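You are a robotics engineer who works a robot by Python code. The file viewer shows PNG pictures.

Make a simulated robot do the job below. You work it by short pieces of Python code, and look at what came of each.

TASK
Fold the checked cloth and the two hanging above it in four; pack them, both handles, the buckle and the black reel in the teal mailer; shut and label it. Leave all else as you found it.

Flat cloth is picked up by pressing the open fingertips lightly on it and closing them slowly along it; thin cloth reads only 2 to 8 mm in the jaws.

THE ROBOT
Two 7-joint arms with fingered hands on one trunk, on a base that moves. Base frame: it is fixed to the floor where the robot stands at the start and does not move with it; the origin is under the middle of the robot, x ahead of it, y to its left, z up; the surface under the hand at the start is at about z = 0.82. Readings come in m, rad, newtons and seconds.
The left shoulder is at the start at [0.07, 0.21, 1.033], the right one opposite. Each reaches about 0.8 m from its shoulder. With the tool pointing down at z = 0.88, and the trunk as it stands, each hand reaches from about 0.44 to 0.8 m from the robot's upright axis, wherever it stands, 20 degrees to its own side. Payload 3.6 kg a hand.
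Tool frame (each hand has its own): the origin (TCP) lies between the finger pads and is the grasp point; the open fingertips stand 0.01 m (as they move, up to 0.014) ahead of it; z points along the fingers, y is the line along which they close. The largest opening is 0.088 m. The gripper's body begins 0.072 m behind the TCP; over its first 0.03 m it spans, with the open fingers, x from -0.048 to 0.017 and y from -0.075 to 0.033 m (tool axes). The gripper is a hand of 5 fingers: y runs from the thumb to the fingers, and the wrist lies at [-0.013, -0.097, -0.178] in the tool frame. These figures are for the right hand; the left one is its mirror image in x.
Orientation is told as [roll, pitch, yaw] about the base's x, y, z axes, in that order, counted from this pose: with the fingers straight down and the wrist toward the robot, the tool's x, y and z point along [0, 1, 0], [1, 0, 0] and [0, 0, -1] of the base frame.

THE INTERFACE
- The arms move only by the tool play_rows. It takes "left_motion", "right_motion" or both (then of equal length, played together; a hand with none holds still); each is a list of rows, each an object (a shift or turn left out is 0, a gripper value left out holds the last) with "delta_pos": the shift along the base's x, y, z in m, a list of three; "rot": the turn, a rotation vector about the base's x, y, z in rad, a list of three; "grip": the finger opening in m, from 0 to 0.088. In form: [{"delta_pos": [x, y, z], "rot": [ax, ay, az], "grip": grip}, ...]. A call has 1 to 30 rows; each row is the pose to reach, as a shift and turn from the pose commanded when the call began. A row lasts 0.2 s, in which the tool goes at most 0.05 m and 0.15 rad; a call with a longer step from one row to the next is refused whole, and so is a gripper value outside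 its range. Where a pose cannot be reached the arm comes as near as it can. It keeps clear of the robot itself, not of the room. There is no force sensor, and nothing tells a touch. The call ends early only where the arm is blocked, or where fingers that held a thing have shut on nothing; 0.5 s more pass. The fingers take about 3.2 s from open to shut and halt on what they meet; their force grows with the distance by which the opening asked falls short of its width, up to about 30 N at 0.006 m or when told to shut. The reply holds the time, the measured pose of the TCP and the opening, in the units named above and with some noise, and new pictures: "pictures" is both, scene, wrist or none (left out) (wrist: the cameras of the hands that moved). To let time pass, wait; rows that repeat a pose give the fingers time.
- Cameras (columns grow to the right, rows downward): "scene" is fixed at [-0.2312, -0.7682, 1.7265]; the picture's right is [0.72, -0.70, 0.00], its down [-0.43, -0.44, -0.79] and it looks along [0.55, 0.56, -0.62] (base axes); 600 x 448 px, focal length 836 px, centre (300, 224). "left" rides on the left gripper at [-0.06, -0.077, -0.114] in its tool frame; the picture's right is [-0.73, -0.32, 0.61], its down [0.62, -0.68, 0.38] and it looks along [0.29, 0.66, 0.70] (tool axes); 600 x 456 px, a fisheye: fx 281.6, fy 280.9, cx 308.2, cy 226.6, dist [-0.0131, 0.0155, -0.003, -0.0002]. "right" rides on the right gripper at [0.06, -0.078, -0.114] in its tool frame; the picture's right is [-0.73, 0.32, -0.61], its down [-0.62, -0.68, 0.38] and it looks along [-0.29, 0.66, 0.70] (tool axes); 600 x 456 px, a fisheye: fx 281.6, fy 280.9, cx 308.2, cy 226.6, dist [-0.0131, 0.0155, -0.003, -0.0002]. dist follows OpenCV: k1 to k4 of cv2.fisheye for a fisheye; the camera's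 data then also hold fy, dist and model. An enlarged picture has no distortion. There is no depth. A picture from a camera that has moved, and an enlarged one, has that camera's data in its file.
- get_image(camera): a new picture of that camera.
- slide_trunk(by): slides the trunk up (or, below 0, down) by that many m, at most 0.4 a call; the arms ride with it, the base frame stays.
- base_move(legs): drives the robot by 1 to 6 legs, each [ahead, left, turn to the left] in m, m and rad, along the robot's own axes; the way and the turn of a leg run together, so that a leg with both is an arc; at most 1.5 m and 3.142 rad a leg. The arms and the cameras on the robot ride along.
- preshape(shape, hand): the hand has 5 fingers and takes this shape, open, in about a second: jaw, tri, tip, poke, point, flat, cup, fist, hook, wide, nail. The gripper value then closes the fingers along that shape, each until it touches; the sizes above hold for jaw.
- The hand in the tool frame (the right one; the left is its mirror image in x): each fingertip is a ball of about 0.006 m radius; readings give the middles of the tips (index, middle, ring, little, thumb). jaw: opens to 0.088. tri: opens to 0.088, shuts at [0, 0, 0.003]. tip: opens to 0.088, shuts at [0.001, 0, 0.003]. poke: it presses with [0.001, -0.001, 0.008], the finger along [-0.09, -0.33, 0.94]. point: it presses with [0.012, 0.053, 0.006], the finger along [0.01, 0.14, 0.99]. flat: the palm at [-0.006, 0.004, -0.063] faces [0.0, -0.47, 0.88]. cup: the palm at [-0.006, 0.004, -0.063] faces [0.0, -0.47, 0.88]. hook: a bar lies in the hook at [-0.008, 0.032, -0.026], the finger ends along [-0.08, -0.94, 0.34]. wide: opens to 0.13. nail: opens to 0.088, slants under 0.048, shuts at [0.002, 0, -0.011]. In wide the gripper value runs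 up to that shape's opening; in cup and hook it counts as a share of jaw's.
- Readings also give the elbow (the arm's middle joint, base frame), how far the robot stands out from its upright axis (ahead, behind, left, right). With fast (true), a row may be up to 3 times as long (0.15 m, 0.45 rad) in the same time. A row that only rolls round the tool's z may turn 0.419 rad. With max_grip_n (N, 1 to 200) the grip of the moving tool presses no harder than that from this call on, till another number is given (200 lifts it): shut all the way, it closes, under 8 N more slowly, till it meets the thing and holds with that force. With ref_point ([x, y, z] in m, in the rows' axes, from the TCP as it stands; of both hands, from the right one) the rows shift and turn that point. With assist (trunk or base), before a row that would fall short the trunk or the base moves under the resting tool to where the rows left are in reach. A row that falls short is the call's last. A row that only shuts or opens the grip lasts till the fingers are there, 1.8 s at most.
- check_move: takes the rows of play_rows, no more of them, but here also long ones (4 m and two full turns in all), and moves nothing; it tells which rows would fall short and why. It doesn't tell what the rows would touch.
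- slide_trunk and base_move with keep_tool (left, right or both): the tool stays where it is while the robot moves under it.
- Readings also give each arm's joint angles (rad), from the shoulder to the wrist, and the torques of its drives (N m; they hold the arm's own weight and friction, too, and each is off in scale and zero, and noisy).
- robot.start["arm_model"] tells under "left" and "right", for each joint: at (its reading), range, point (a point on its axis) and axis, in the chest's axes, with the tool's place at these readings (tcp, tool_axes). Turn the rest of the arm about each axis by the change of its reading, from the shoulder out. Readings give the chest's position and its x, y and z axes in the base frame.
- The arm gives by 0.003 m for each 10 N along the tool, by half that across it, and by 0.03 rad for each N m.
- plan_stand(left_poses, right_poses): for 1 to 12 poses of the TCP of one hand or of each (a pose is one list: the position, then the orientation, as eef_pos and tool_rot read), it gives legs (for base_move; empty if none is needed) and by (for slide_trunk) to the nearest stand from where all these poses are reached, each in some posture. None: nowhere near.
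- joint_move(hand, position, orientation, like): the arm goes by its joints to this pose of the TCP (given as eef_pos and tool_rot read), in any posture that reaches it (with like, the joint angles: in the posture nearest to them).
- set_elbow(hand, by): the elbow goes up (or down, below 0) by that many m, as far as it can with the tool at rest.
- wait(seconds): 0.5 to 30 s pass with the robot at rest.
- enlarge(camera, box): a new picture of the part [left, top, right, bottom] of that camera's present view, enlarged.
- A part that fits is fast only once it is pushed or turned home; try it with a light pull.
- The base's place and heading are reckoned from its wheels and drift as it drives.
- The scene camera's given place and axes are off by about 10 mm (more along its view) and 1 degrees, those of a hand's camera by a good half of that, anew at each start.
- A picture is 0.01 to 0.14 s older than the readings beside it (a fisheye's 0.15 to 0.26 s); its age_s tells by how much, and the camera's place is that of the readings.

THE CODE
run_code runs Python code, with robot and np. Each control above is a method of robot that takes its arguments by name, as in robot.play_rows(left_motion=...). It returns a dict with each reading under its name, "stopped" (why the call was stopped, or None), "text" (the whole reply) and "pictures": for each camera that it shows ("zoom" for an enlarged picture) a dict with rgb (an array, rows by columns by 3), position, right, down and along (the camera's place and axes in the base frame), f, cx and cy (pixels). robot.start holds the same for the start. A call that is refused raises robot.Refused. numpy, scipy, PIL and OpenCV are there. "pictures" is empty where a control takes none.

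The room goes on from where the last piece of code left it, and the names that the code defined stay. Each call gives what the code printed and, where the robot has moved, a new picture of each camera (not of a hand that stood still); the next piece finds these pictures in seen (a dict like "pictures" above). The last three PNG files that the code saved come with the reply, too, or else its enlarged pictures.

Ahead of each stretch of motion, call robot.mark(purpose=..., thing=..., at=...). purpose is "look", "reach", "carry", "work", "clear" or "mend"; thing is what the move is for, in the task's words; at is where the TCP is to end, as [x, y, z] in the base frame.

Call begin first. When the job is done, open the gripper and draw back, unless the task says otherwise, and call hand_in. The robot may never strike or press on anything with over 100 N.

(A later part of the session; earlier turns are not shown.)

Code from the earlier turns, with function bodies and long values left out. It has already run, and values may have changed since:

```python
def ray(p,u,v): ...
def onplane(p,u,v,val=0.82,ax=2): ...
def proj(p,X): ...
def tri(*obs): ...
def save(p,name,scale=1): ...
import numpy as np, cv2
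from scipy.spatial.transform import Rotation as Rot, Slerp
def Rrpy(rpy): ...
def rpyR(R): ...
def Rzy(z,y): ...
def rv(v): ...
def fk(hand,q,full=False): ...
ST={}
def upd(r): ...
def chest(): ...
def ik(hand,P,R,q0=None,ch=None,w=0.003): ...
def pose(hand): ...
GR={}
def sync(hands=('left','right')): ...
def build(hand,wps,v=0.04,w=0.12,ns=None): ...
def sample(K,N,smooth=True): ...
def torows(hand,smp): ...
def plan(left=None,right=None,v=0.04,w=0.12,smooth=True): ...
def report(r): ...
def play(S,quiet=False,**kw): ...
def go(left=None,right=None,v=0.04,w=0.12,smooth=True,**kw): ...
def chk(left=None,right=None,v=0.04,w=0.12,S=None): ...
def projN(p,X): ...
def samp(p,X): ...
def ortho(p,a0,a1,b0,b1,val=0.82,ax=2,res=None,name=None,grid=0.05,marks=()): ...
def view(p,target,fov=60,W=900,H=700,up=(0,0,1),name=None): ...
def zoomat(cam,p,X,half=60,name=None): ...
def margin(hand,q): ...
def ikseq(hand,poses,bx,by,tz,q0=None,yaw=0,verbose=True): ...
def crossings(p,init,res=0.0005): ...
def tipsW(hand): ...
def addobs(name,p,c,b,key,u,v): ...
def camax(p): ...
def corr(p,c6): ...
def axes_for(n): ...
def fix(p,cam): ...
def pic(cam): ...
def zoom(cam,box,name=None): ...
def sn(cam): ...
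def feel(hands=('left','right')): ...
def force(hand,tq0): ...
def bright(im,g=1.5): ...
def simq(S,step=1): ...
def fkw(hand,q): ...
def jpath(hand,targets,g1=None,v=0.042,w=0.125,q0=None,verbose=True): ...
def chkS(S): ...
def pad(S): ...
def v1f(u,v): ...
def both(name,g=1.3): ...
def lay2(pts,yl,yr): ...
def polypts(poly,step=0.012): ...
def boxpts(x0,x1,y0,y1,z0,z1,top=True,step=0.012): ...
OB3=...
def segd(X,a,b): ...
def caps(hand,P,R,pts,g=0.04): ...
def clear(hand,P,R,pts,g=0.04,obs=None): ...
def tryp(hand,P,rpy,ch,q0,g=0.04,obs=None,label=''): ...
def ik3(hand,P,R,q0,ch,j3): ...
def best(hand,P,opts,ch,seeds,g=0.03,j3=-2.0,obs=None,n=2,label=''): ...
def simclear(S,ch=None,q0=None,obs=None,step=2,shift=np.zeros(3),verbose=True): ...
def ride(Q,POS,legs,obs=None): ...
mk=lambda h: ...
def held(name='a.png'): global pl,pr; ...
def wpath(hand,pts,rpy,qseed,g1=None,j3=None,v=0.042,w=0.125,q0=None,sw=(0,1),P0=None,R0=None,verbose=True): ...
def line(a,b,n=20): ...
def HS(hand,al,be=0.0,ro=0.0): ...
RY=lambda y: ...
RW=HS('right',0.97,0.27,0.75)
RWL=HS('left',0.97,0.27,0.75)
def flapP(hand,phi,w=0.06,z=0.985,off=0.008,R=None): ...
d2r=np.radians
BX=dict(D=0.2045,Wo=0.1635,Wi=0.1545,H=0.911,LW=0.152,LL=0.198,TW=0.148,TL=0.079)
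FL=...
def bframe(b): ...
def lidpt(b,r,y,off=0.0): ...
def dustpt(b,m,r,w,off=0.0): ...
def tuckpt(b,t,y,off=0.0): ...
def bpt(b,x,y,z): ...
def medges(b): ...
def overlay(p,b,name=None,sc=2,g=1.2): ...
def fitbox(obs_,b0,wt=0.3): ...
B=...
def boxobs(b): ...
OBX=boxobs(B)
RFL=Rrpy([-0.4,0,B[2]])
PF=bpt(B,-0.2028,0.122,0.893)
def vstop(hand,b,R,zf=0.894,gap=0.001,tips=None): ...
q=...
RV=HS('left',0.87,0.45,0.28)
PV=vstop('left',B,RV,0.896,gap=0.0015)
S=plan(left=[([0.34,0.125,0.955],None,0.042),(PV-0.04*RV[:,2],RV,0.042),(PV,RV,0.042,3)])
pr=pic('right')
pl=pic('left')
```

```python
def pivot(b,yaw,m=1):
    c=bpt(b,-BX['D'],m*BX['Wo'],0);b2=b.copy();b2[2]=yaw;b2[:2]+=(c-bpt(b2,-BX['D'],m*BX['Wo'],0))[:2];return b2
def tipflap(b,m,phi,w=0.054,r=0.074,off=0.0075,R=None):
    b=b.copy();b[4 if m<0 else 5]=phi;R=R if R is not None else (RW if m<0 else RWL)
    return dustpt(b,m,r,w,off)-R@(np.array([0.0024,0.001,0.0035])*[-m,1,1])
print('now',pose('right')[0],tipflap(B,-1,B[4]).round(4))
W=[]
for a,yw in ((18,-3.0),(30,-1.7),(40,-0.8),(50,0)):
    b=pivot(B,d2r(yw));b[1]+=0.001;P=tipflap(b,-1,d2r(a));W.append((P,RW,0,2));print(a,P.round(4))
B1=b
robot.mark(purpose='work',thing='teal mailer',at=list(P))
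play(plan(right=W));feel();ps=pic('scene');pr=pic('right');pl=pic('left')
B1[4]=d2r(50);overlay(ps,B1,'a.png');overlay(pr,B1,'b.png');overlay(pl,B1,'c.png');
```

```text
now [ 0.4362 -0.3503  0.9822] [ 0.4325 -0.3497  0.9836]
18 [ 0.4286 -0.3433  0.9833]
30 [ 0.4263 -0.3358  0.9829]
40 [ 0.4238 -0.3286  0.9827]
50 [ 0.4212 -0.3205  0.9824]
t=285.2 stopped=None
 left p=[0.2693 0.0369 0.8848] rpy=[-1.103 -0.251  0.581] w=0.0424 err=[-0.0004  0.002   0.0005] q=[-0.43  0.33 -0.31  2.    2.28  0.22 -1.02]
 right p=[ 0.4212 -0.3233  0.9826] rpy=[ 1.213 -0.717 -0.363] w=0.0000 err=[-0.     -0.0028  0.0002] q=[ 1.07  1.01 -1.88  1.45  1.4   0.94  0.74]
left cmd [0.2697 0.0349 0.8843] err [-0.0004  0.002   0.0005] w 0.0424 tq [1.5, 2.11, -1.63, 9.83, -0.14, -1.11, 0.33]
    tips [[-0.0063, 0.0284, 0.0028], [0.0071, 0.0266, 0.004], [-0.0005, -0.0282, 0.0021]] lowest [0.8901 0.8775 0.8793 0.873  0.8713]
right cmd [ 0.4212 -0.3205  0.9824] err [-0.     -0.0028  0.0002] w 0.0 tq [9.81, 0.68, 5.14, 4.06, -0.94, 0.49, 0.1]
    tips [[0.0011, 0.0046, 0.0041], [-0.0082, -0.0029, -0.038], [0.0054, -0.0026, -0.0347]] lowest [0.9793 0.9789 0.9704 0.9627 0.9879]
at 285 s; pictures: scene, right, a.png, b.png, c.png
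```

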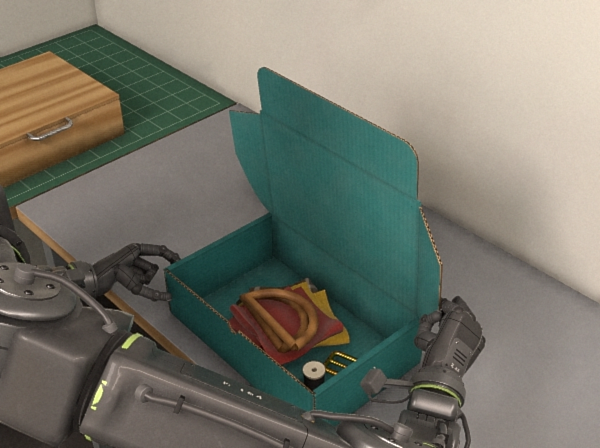

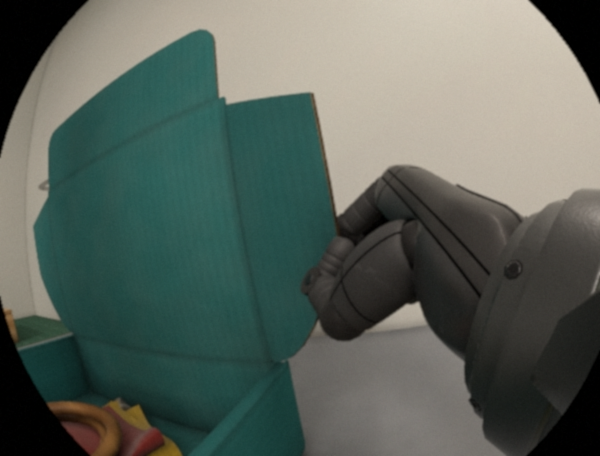

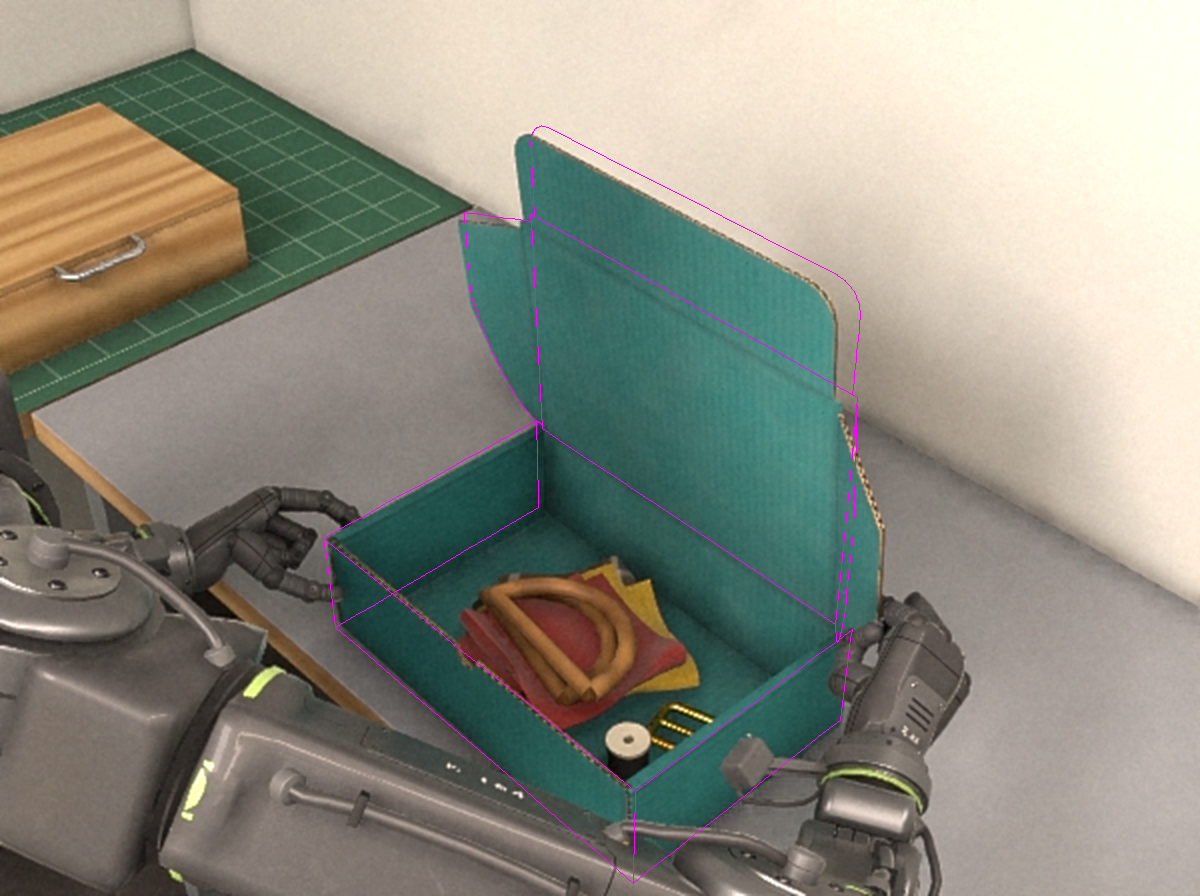

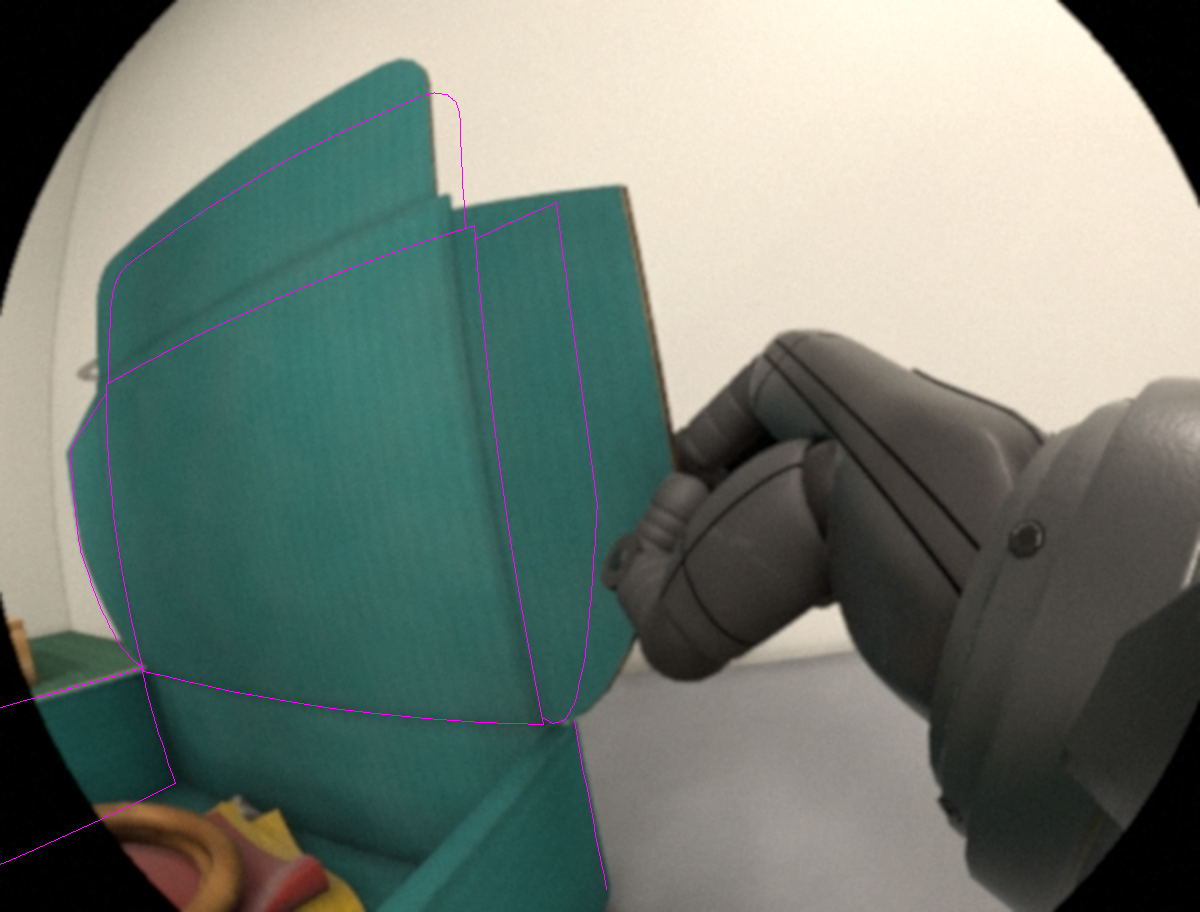

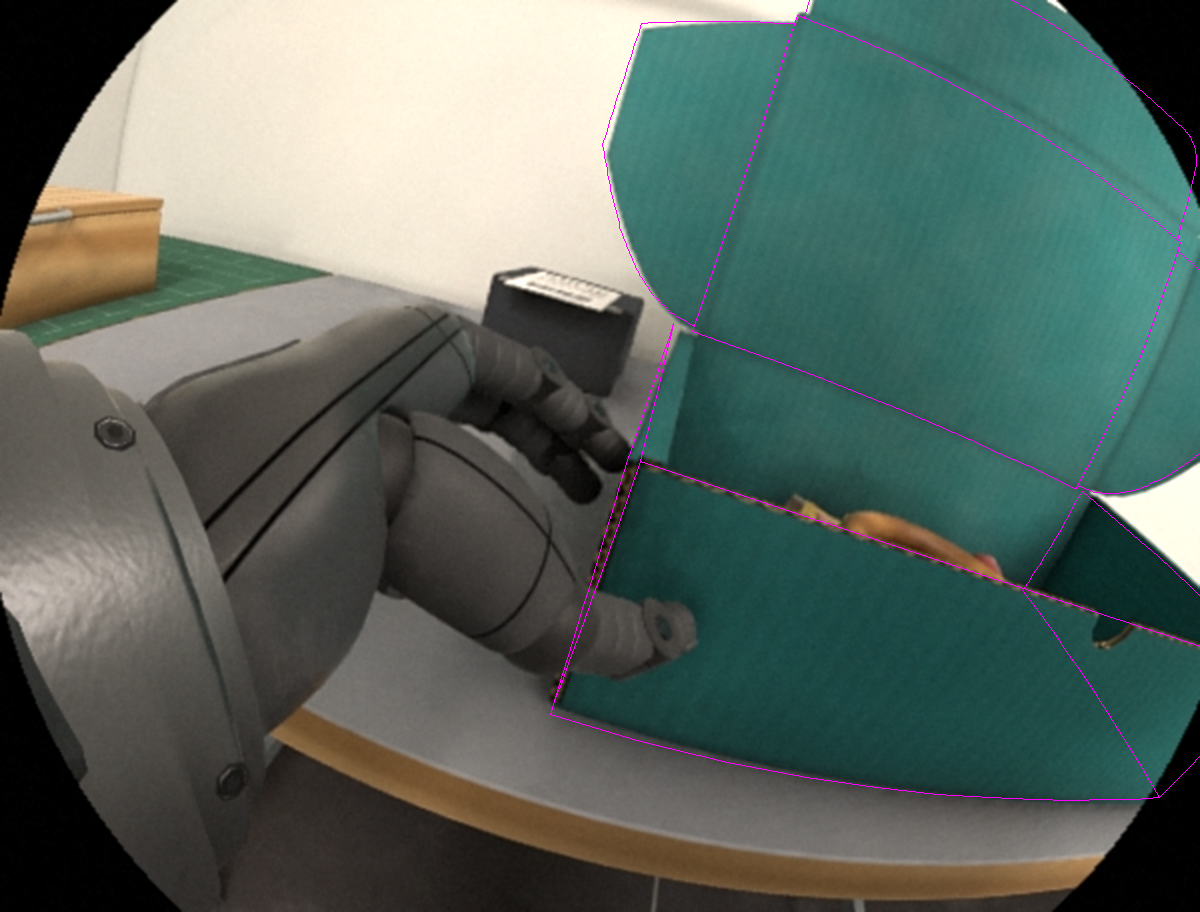

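```python
B2=fitbox([(ps,'FLt',164,269),(ps,'FRt',315,397),(ps,'LR',419,203),(ps,'LL',260,112),(ps,'DR',442,263),(ps,'DL',230,111),
 (pr,'DR',313,93),(pr,'LR',224,98),(pr,'BRt',287,360),(pl,'DL',321,15),(pl,'LL',400,7),(pl,'BLt',340,167),(pl,'FLb',278,353),(pl,'FLt',318,231),(pr,'TR',210,33)],B1)
def jac(hand,q):
    P0,R0=fkw(hand,q)[:2];J=np.zeros((6,7))
    for i in range(7):
        d=np.zeros(7);d[i]=1e-4;P1,R1=fkw(hand,q+d)[:2];J[:3,i]=(P1-P0)/1e-4;J[3:,i]=Rot.from_matrix(R1@R0.T).as_rotvec()/1e-4
    return J
def force(hand,t0):
    q=np.array(ST[hand+'_joint angles']);J=jac(hand,q)[:3];dt=np.array(ST[hand+'_joint torques'])-t0;w=np.array([.5,.5,.7,.7,3,3,3])
    return np.linalg.lstsq(J.T*w[:,None],dt*w,rcond=None)[0].round(1)
TL0=np.array([1.86,3.86,0.06,9.29,-0.11,-0.39,0.36]);TR0=np.array([10.59,3.19,4.83,0.4,-0.06,0.68,0.11])
print('force by left',force('left',TL0),'by right',force('right',TR0))
zoomat('right',pr,bpt(B2,-0.01,-0.16,0.92),50,'a.png');zoomat('right',pr,pose('right')[0]+[-0.01,-0.01,0],60,'b.png');zoom('scene',[390,280,470,350],'c.png');
```

```text
box [ 0.4601 -0.1269] yaw -1.3 lid 6.0 dustR 31.4 dustL -4.1 tuck 1.3 [('FLt', 1.5), ('FRt', 0.7), ('LR', 2.3), ('LL', 0.4), ('DR', 4.9), ('DL', 2.6), ('DR', 3.6), ('LR', 5.2), ('BRt', 2.7), ('DL', 4.9), ('LL', 3.7), ('BLt', 5.4), ('FLb', 3.2), ('FLt', 1.5), ('TR', 1.4)]
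force by left [-0.4 -4.   0.3] by right [-1.4  6.3 -0. ]
at 285 s; pictures: a.png, b.png, c.png
```

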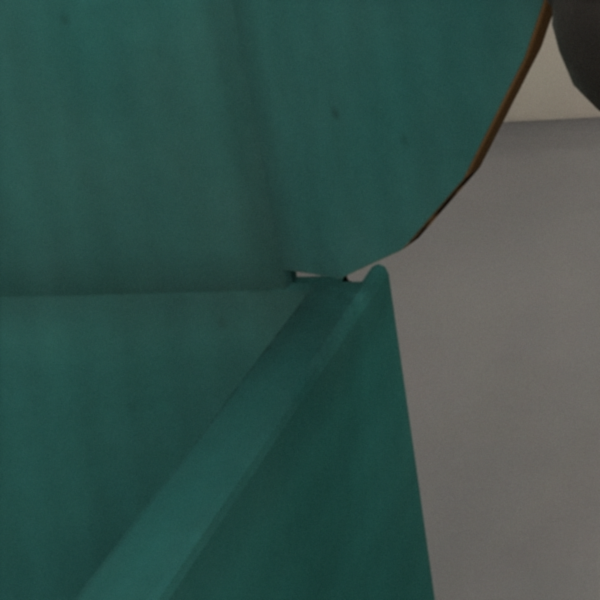

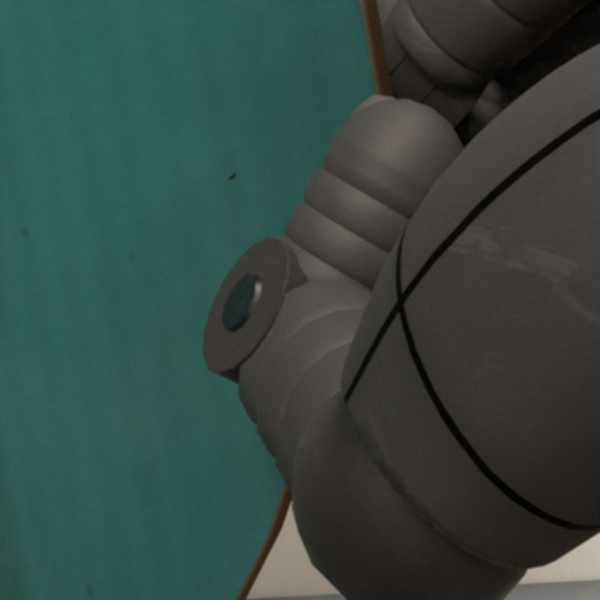

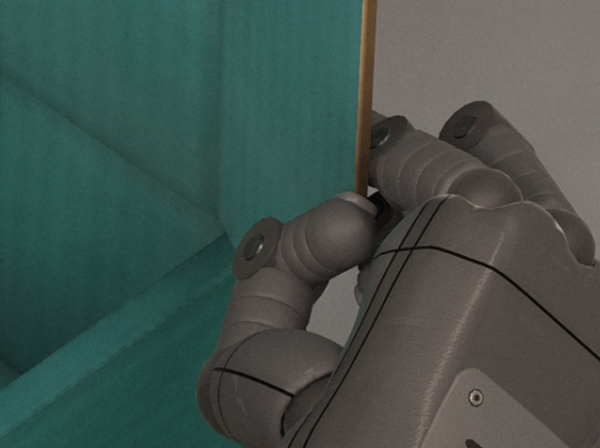

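```python
zb=zoomat('right',pr,pose('right')[0]+[-0.01,-0.01,0],60);zc=zoom('scene',[390,280,470,350])
P,R=pose('right');IP=tri((zb,240,302),(zc,253,247));IP=IP[0] if isinstance(IP,tuple) else IP;print('IP',IP,(R.T@(IP-P)).round(4))
E=tri((zb,381,92),(zc,362,192));E=E[0] if isinstance(E,tuple) else E;print('edge',E,(E-P).round(4));T=tipsW('right');print(T[[0,4]],(T[[0,4]]-P).round(4),(IP-P).round(4))
print(dustpt(B2,-1,0.09,0.08),dustpt(B2,-1,0.074,0.0),dustpt(B2,-1,0.074,0.054))
for al in (0.97,0.75,0.55):
    Rn=HS('right',al,0.3,0.7);q=np.array(ST['right_joint angles'])
    for Pn in ([0.39,-0.30,0.98],[0.385,-0.255,0.98]):
        q,e=ik3('right',np.array(Pn),Rn,q,chest(),-1.9);print(al,Pn,q.round(2),round(e,3))
```

```text
IP [ 0.3948 -0.3317  0.984 ] [ 0.0084 -0.0154 -0.0215]
edge [ 0.4065 -0.3467  1.002 ] [-0.0147 -0.0234  0.0194]
[[ 0.4262 -0.3207  0.9853]
 [ 0.3979 -0.3472  0.9939]] [[ 0.005   0.0026  0.0027]
 [-0.0233 -0.0239  0.0113]] [-0.0264 -0.0084  0.0014]
[ 0.4043 -0.346   0.9961] [ 0.4489 -0.2786  0.9846] [ 0.42   -0.3241  0.9816]
0.97 [0.39, -0.3, 0.98] [ 1.06  1.07 -1.9   1.63  1.51  0.9   0.59] 0.0
0.97 [0.385, -0.255, 0.98] [ 1.06  1.01 -1.9   1.71  1.64  0.91  0.42] 0.0
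0.75 [0.39, -0.3, 0.98] [ 1.03  1.05 -1.9   1.76  1.85  1.03  0.25] 0.0
0.75 [0.385, -0.255, 0.98] [ 1.03  0.97 -1.9   1.81  1.94  1.08  0.11] 0.0
0.55 [0.39, -0.3, 0.98] [ 1.01  1.   -1.9   1.83  2.07  1.22  0.02] 0.0
0.55 [0.385, -0.255, 0.98] [ 1.01  0.9  -1.9   1.86  2.13  1.3  -0.08] 0.0
at 285 s; pictures: 536_zoom.png, 537_zoom.png
```

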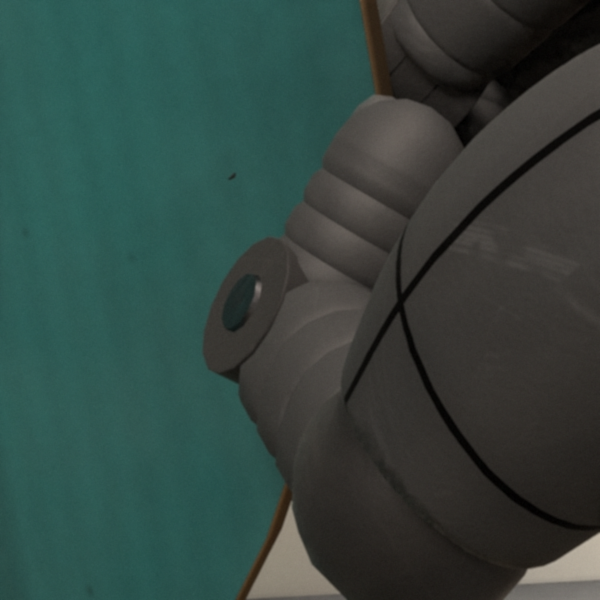

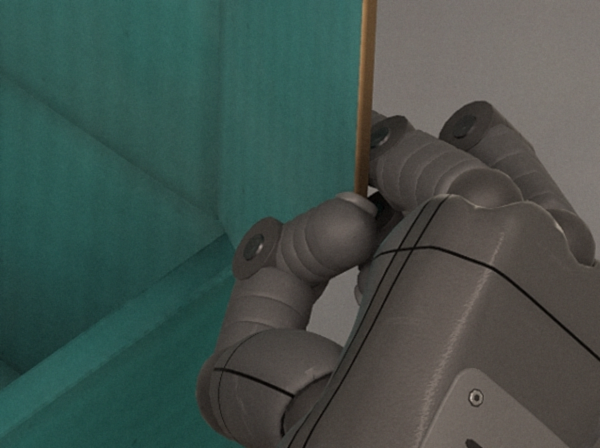

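```python
W=[]
for a,al in ((45,0.9),(60,0.82),(75,0.76),(90,0.74),(102,0.74),(112,0.74)):
    b=B2.copy();b[3]=d2r(5);b[1]+=0.003;Rn=HS('right',al,0.28,0.73);P=tipflap(b,-1,d2r(a),w=0.05,r=0.075,R=Rn);W.append((P,Rn,0,2));print(a,P.round(4))
RW2=Rn
play(plan(right=W));feel();ps=pic('scene');pr=pic('right');pl=pic('left');print('force by left',force('left',TL0),'by right',force('right',TR0))
b[4]=d2r(110);overlay(ps,b,'a.png');overlay(pr,b,'b.png');overlay(pl,b,'c.png');
```

```text
45 [ 0.4175 -0.3194  0.9817]
60 [ 0.4079 -0.3098  0.9809]
75 [ 0.4012 -0.2982  0.9803]
90 [ 0.3978 -0.2854  0.98  ]
102 [ 0.3975 -0.2749  0.9799]
112 [ 0.399  -0.2662  0.98  ]
t=288.2 stopped=None
 left p=[0.2695 0.0352 0.8846] rpy=[-1.103 -0.251  0.576] w=0.0416 err=[-0.0002  0.0003  0.0003] q=[-0.43  0.34 -0.32  2.    2.28  0.23 -1.02]
 right p=[ 0.3988 -0.267   0.9801] rpy=[ 1.201 -0.691 -0.585] w=0.0000 err=[-0.0002 -0.0008  0.0001] q=[ 0.96  0.98 -1.8   1.75  1.87  1.03  0.15]
left cmd [0.2697 0.0349 0.8843] err [-0.0002  0.0003  0.0003] w 0.0416 tq [1.92, 3.9, -0.04, 9.35, -0.19, -0.6, 0.4]
    tips [[-0.0064, 0.0263, 0.0037], [0.0071, 0.0266, 0.004], [-0.0005, -0.0282, 0.0021]] lowest [0.889  0.8773 0.8791 0.8728 0.8711]
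right cmd [ 0.399  -0.2662  0.98  ] err [-0.0002 -0.0008  0.0001] w 0.0 tq [10.46, 1.63, 5.01, 2.73, -0.63, 0.15, 0.12]
    tips [[0.0029, -0.0036, -0.0003], [-0.0082, -0.0029, -0.038], [0.0054, -0.0026, -0.0347]] lowest [0.974  0.9769 0.9684 0.9607 0.986 ]
force by left [-0.5 -0.4  0.6] by right [-1.2  4.2  0.4]
at 288 s; pictures: scene, right, a.png, b.png, c.png
```

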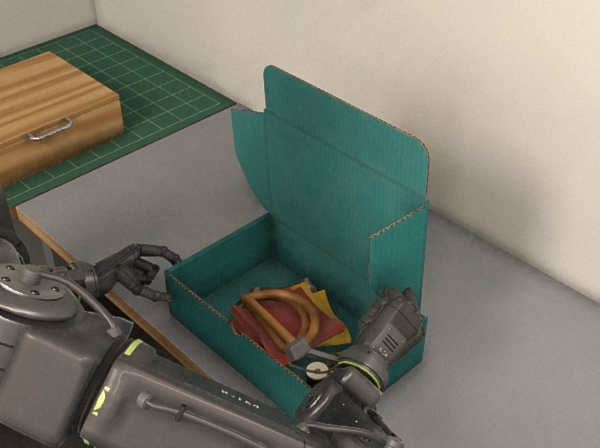

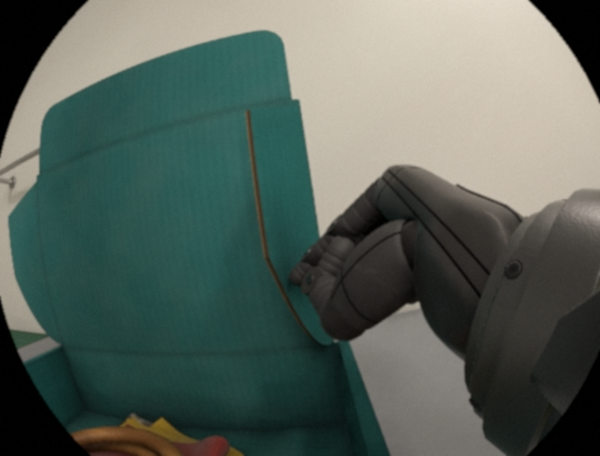

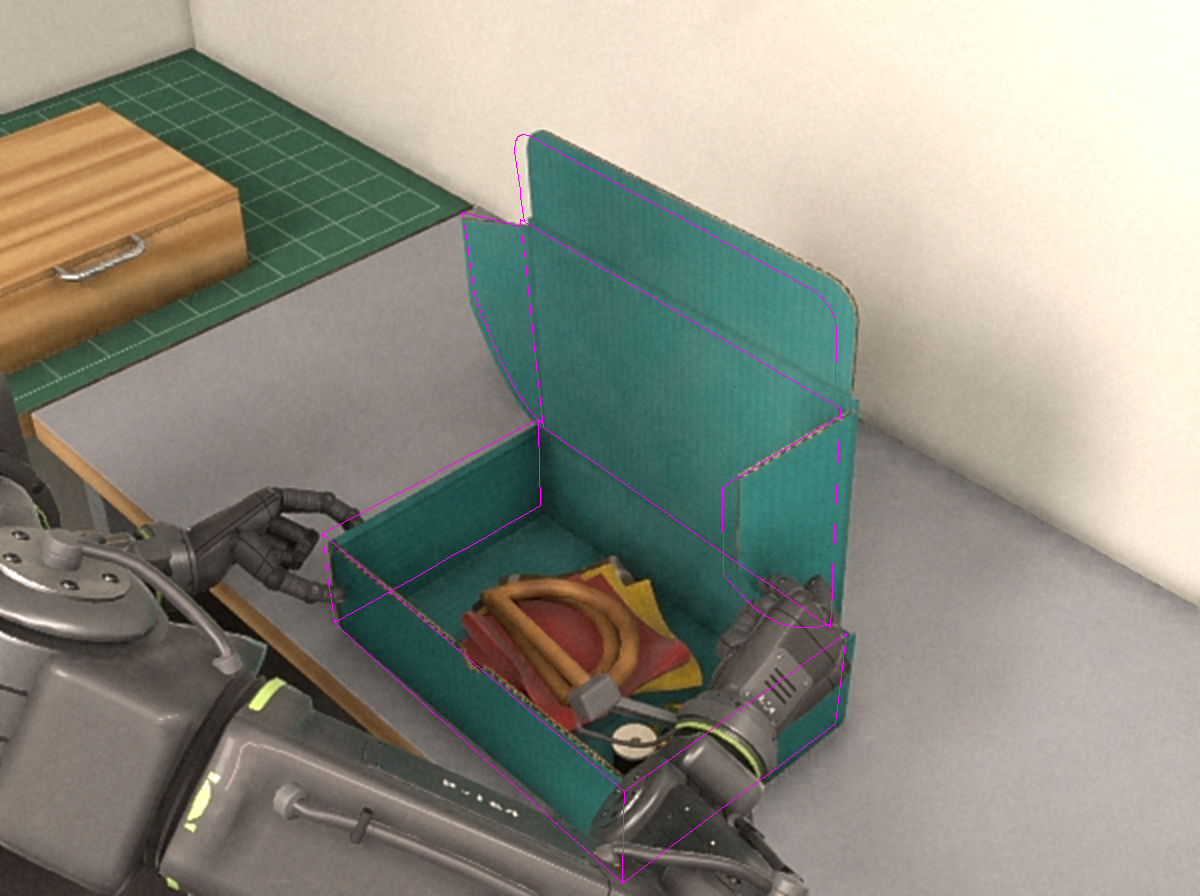

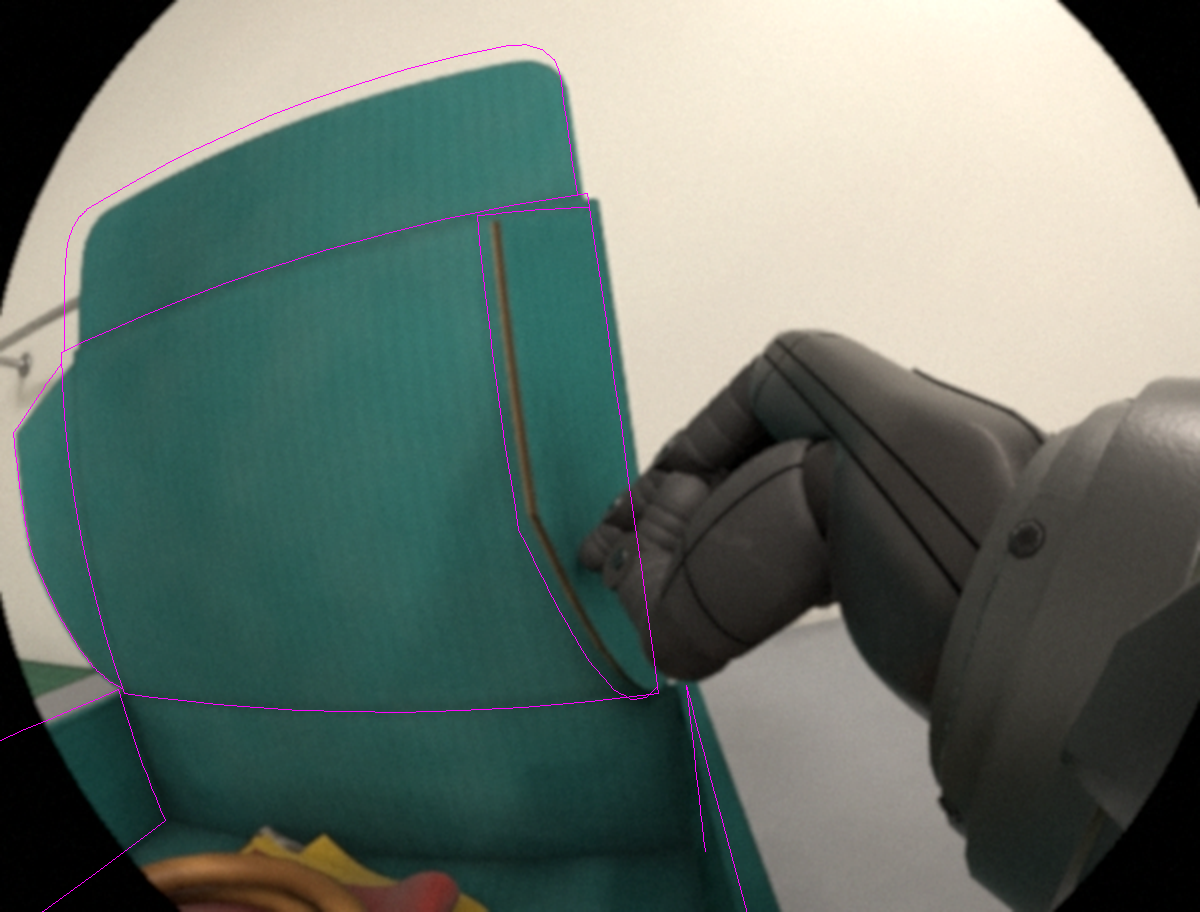

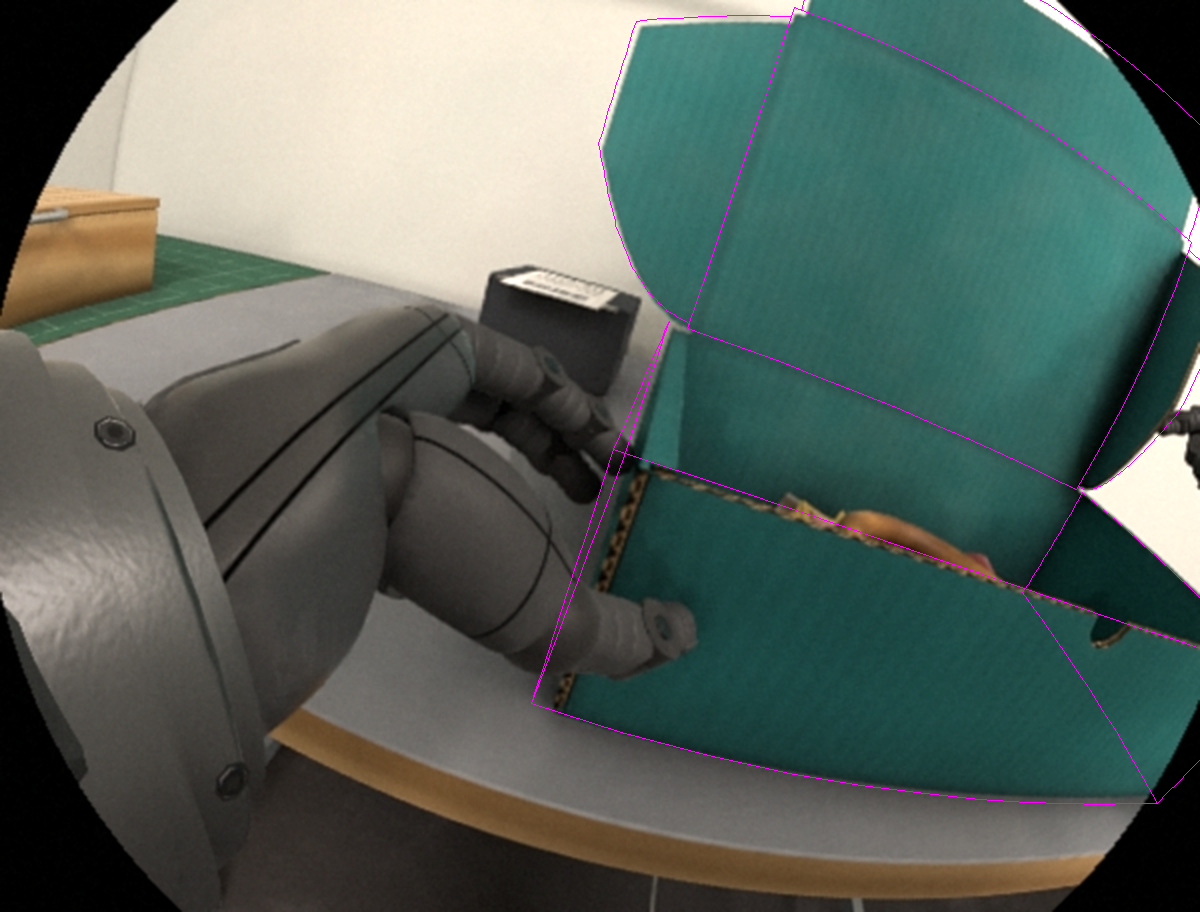

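```python
B3=fitbox([(ps,'FLt',166,270),(ps,'LR',428,200),(ps,'LL',264,109),(ps,'DR',370,238),(ps,'DL',231,108),(ps,'BRb',423,362),(ps,'BRt',428,317),
 (pr,'DR',248,111),(pr,'DR2',267,258),(pr,'LR',298,100),(pr,'DL',8,217),(pl,'DL',320,14),(pl,'LL',399,6),(pl,'BLt',337,165),(pl,'FLb',279,354),(pl,'FLt',321,234),(pr,'TR',278,35)],b)
print(tipsW('right')[0],[(w,dustpt(B3,-1,0.07,w,0.0075).round(4)) for w in (0.045,0.05,0.055,0.06)])
```

```text
box [ 0.4629 -0.1273] yaw -0.1 lid 3.5 dustR 111.9 dustL -2.3 tuck -1.6 [('FLt', 1.5), ('LR', 1.1), ('LL', 0.5), ('DR', 1.2), ('DL', 1.6), ('BRb', 0.9), ('BRt', 0.9), ('DR', 0.1), ('DR2', 0.1), ('LR', 1.7), ('DL', 1.4), ('DL', 3.6), ('LL', 0.8), ('BLt', 4.0), ('FLb', 1.7), ('FLt', 1.9), ('TR', 0.4)]
[ 0.3954 -0.2638  0.98  ] [(0.045, array([ 0.4139, -0.2694,  0.9781])), (0.05, array([ 0.4093, -0.2675,  0.9779])), (0.055, array([ 0.4047, -0.2656,  0.9776])), (0.06, array([ 0.4   , -0.2637,  0.9773]))]
at 288 s; pictures: none, as the robot has not moved
```

```python
P=pose('right')[0]
robot.mark(purpose='clear',thing='teal mailer',at=list(P+[-0.01,-0.05,0]))
play(plan(right=[(P+[-0.008,-0.055,0.0],RW2,0,4)]));feel();ps=pic('scene');pr=pic('right');pl=pic('left')
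b=B3.copy();b[4]=d2r(90);overlay(ps,b,'a.png');overlay(pr,b,'b.png');
```

```text
t=289.6 stopped=None
 left p=[0.2695 0.0349 0.8846] rpy=[-1.103 -0.251  0.574] w=0.0422 err=[-0.0002  0.      0.0003] q=[-0.43  0.34 -0.32  2.    2.28  0.23 -1.02]
 right p=[ 0.3902 -0.3221  0.9801] rpy=[ 1.201 -0.691 -0.583] w=0.0000 err=[-0.0006 -0.0001  0.    ] q=[ 0.96  1.1  -1.8   1.72  1.75  1.    0.31]
left cmd [0.2697 0.0349 0.8843] err [-0.0002  0.      0.0003] w 0.0422 tq [1.9, 4.21, 0.54, 8.58, -0.22, -0.33, 0.36]
    tips [[-0.007, 0.027, 0.0027], [0.0071, 0.0266, 0.004], [-0.0005, -0.0282, 0.0021]] lowest [0.8902 0.8773 0.8791 0.8728 0.8711]
right cmd [ 0.3908 -0.322   0.9801] err [-0.0006 -0.0001  0.    ] w 0.0 tq [8.86, 4.01, 5.09, 1.84, -0.3, 0.65, 0.06]
    tips [[0.0016, -0.0004, 0.0022], [-0.0082, -0.0029, -0.038], [0.0054, -0.0026, -0.0347]] lowest [0.9744 0.9769 0.9684 0.9607 0.986 ]
at 290 s; pictures: scene, right, a.png, b.png
```

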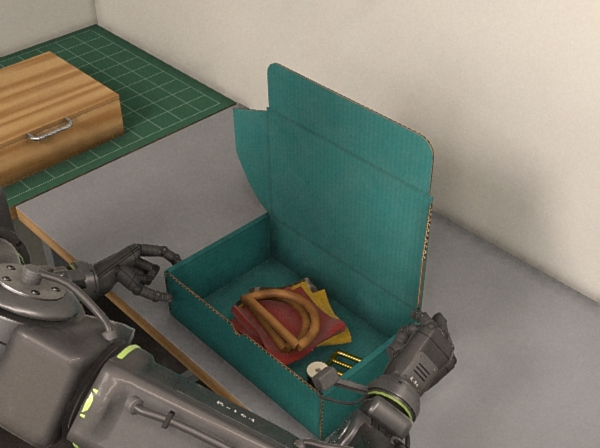

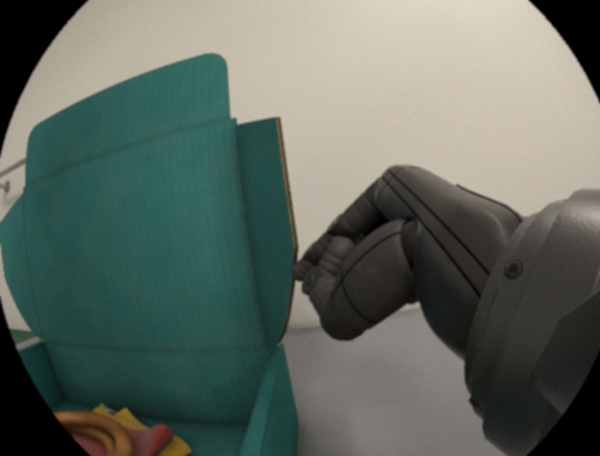

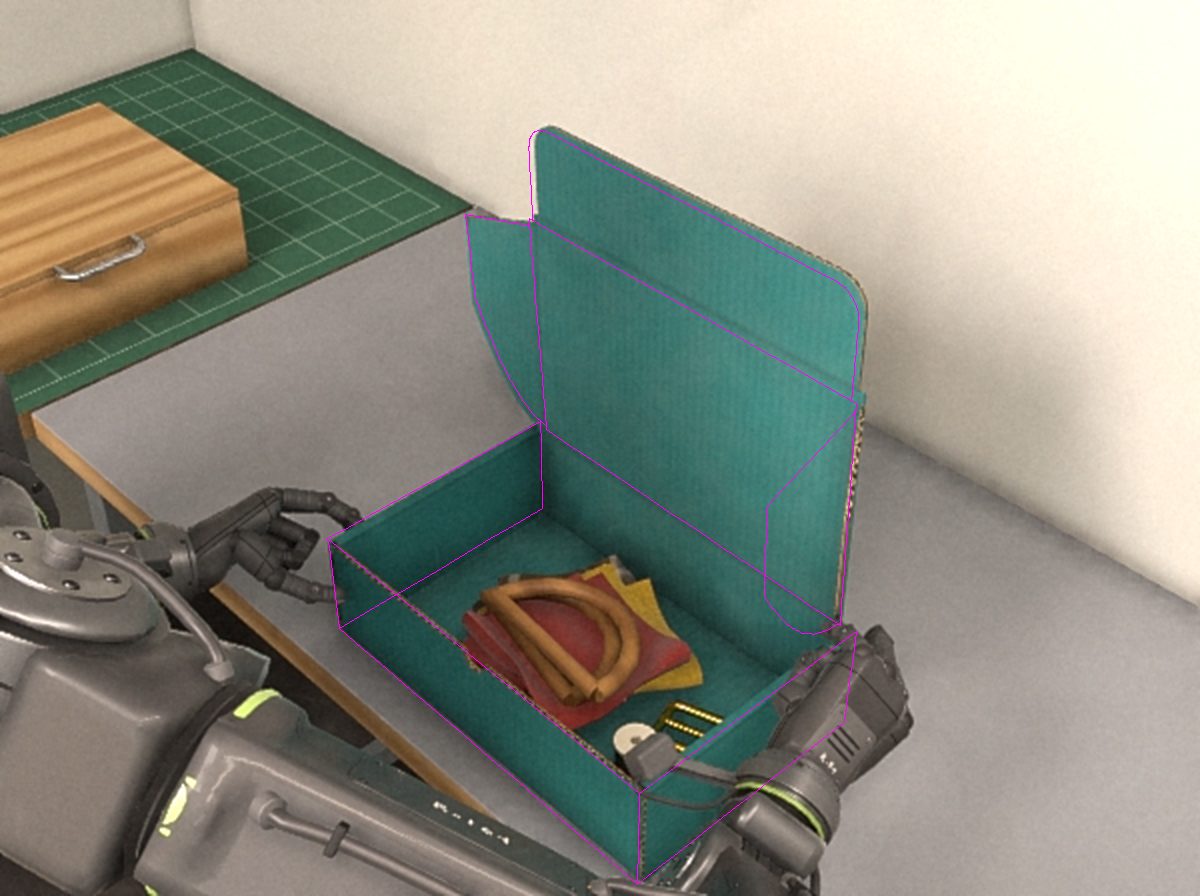

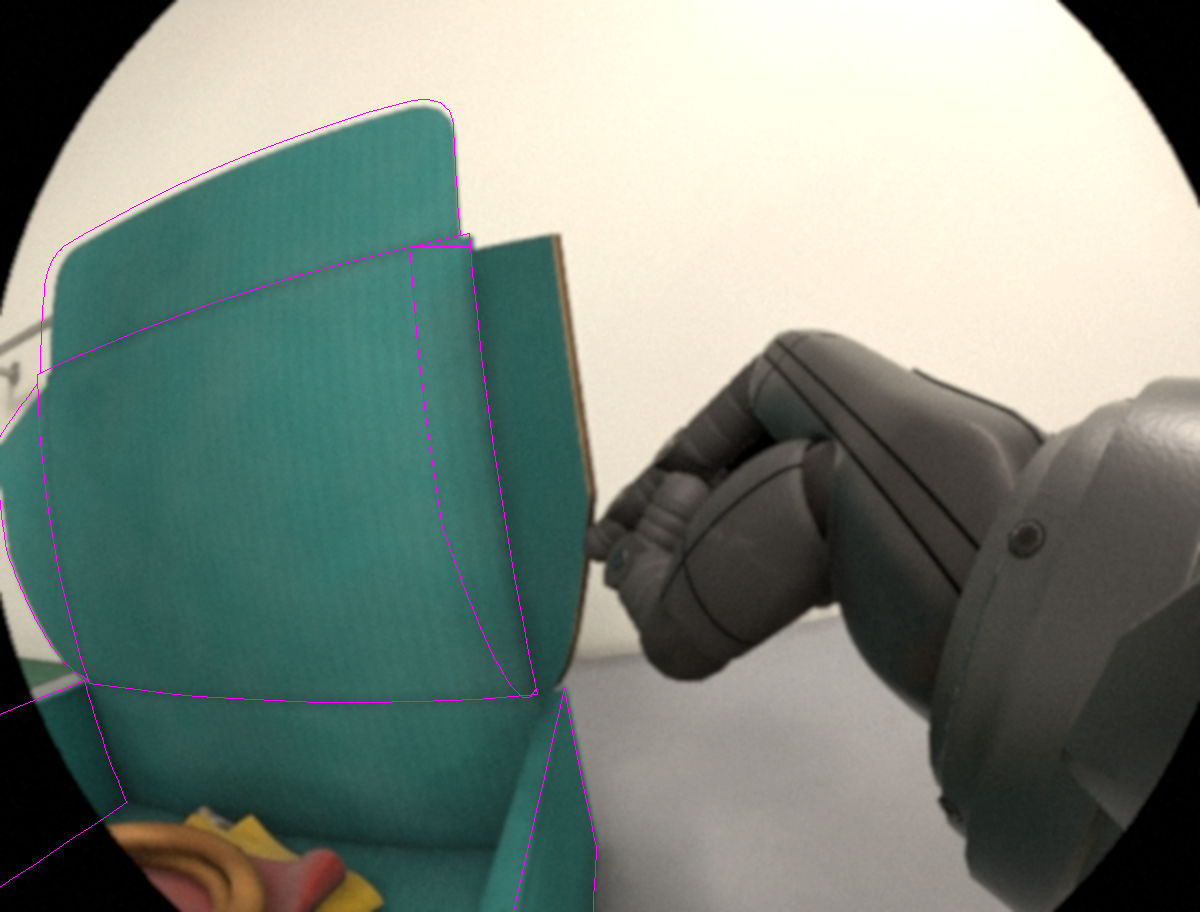

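```python
B4=fitbox([(ps,'FLt',166,270),(ps,'FRt',320,398),(ps,'LR',432,196),(ps,'LL',267,108),(ps,'DR',424,256),(ps,'DL',233,108),
 (pr,'DR',278,118),(pr,'DR2',296,249),(pr,'LR',235,119),(pr,'BRt',282,344),(pr,'TR',222,56)],b)
print(tipsW('right')[0],[(w,dustpt(B4,-1,0.07,w,0.0).round(4)) for w in (0.06,0.07)])
zoomat('right',pr,tipsW('right')[0],30,'a.png');zoom('scene',[395,285,455,345],'b.png');zoomat('left',pl,tipsW('right')[0],30,'c.png');
```

```text
box [ 0.4638 -0.1263] yaw 0.3 lid 1.5 dustR 59.8 dustL 1.3 tuck 1.2 [('FLt', 1.4), ('FRt', 1.6), ('LR', 1.3), ('LL', 0.8), ('DR', 3.5), ('DL', 0.9), ('DR', 0.7), ('DR2', 1.3), ('LR', 2.0), ('BRt', 0.7), ('TR', 0.5)]
[ 0.391  -0.3195  0.9804] [(0.06, array([ 0.4113, -0.3088,  0.9797])), (0.07, array([ 0.4027, -0.3139,  0.9794]))]
at 290 s; pictures: a.png, b.png, c.png
```

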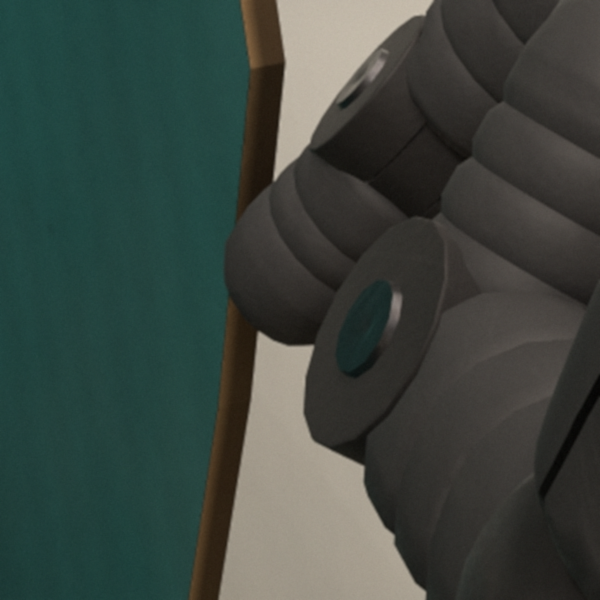

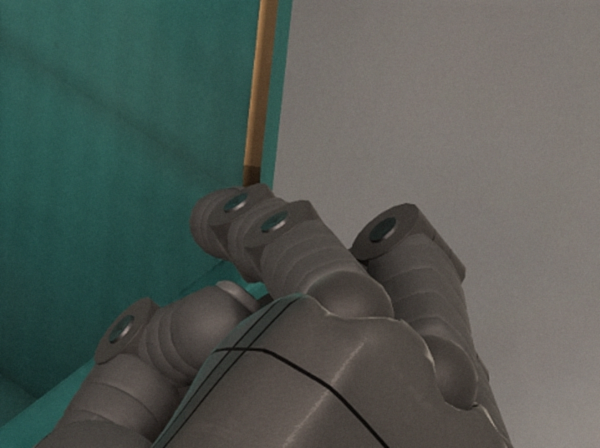

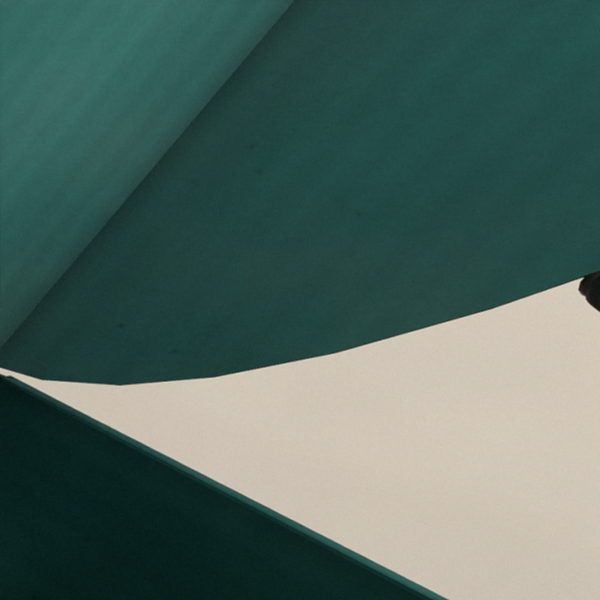

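```python
OBX=boxobs(B4)
RC=HS('right',1.5,0.3,0.0);xl=lidpt(B4,0.11,-0.12)[0];yf=lidpt(B4,0.11,-0.152)[1];print(xl,yf)
ZC=1.022
def clampP(g,din): return np.array([xl+0.0015+0.006+0.001-(g/2+0.006),yf+din,ZC])
S=plan(right=[([0.405,-0.365,0.995],None,0),([0.437,-0.37,1.018],RC,0)])
Q=simclear(S,obs=OBX);chkS(S)
q=np.array(ST['right_joint angles'])
for P,R,g in S['right']+[(clampP(0.055,-0.04),RC,0.055),(clampP(0.055,0.03),RC,0.055),(clampP(0.014,0.04),RC,0.014)]:
    q,e,a=ik('right',P,R,q);print(P.round(3),q.round(2),round(e,4),clear('right',P,R,fk('right',q,True)[2]@chest()[1].T+chest()[0],g,OBX))
```

```text
0.4617210571320834 -0.27830921610191023
right maxerr 0.000 minmargin 0.22 q [ 1.58  0.98 -2.35  1.2   0.75  0.8   2.19] el [ 0.1  -0.53  1.24] {'dR': (0.018, 'thumb', 0)}
10 rows; every row is in reach
[ 0.398 -0.35   0.989] [ 0.98  1.13 -1.8   1.67  1.7   0.97  0.41] 0.0 {'dR': (0.018, 'thumb')}
[ 0.405 -0.365  0.995] [ 1.    1.15 -1.8   1.64  1.67  0.94  0.46] 0.0 {'dR': (0.032, 'thumb')}
[ 0.41  -0.366  0.999] [ 1.06  1.17 -1.81  1.63  1.62  0.82  0.6 ] 0.0 {'dR': (0.035, 'thumb')}
[ 0.416 -0.367  1.004] [ 1.12  1.19 -1.83  1.61  1.53  0.71  0.77] 0.0 {'dR': (0.037, 'thumb')}
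[ 0.42  -0.368  1.008] [ 1.19  1.19 -1.87  1.57  1.4   0.63  0.99] 0.0 {'dR': (0.039, 'thumb')}
[ 0.425 -0.369  1.011] [ 1.28  1.18 -1.94  1.53  1.24  0.58  1.25] 0.0 {'dR': (0.042, 'thumb')}
[ 0.429 -0.369  1.014] [ 1.38  1.15 -2.05  1.46  1.07  0.58  1.53] 0.0 {'dR': (0.045, 'thumb')}
[ 0.432 -0.37   1.016] [ 1.48  1.1  -2.17  1.39  0.92  0.62  1.79] 0.0 {'dR': (0.047, 'thumb')}
[ 0.435 -0.37   1.018] [ 1.55  1.04 -2.27  1.3   0.82  0.7   2.01] 0.0 {'dR': (0.049, 'thumb')}
[ 0.437 -0.37   1.018] [ 1.58  0.98 -2.35  1.2   0.75  0.8   2.19] 0.0 {}
[ 0.437 -0.318  1.022] [ 1.59  0.97 -2.29  1.36  0.81  0.64  2.09] 0.0 {'lid': (0.032, 'fing'), 'dR': (-0.01, 'thumb')}
[ 0.437 -0.248  1.022] [ 1.51  0.93 -2.14  1.5   0.94  0.45  1.91] 0.0 {'lid': (0.0, 'fing'), 'dR': (-0.01, 'thumb2')}
[ 0.457 -0.238  1.022] [ 1.51  0.86 -2.14  1.41  0.95  0.46  1.95] 0.0 {'lid': (-0.0, 'fing'), 'dR': (-0.015, 'thumb2')}
at 290 s; pictures: scene
```

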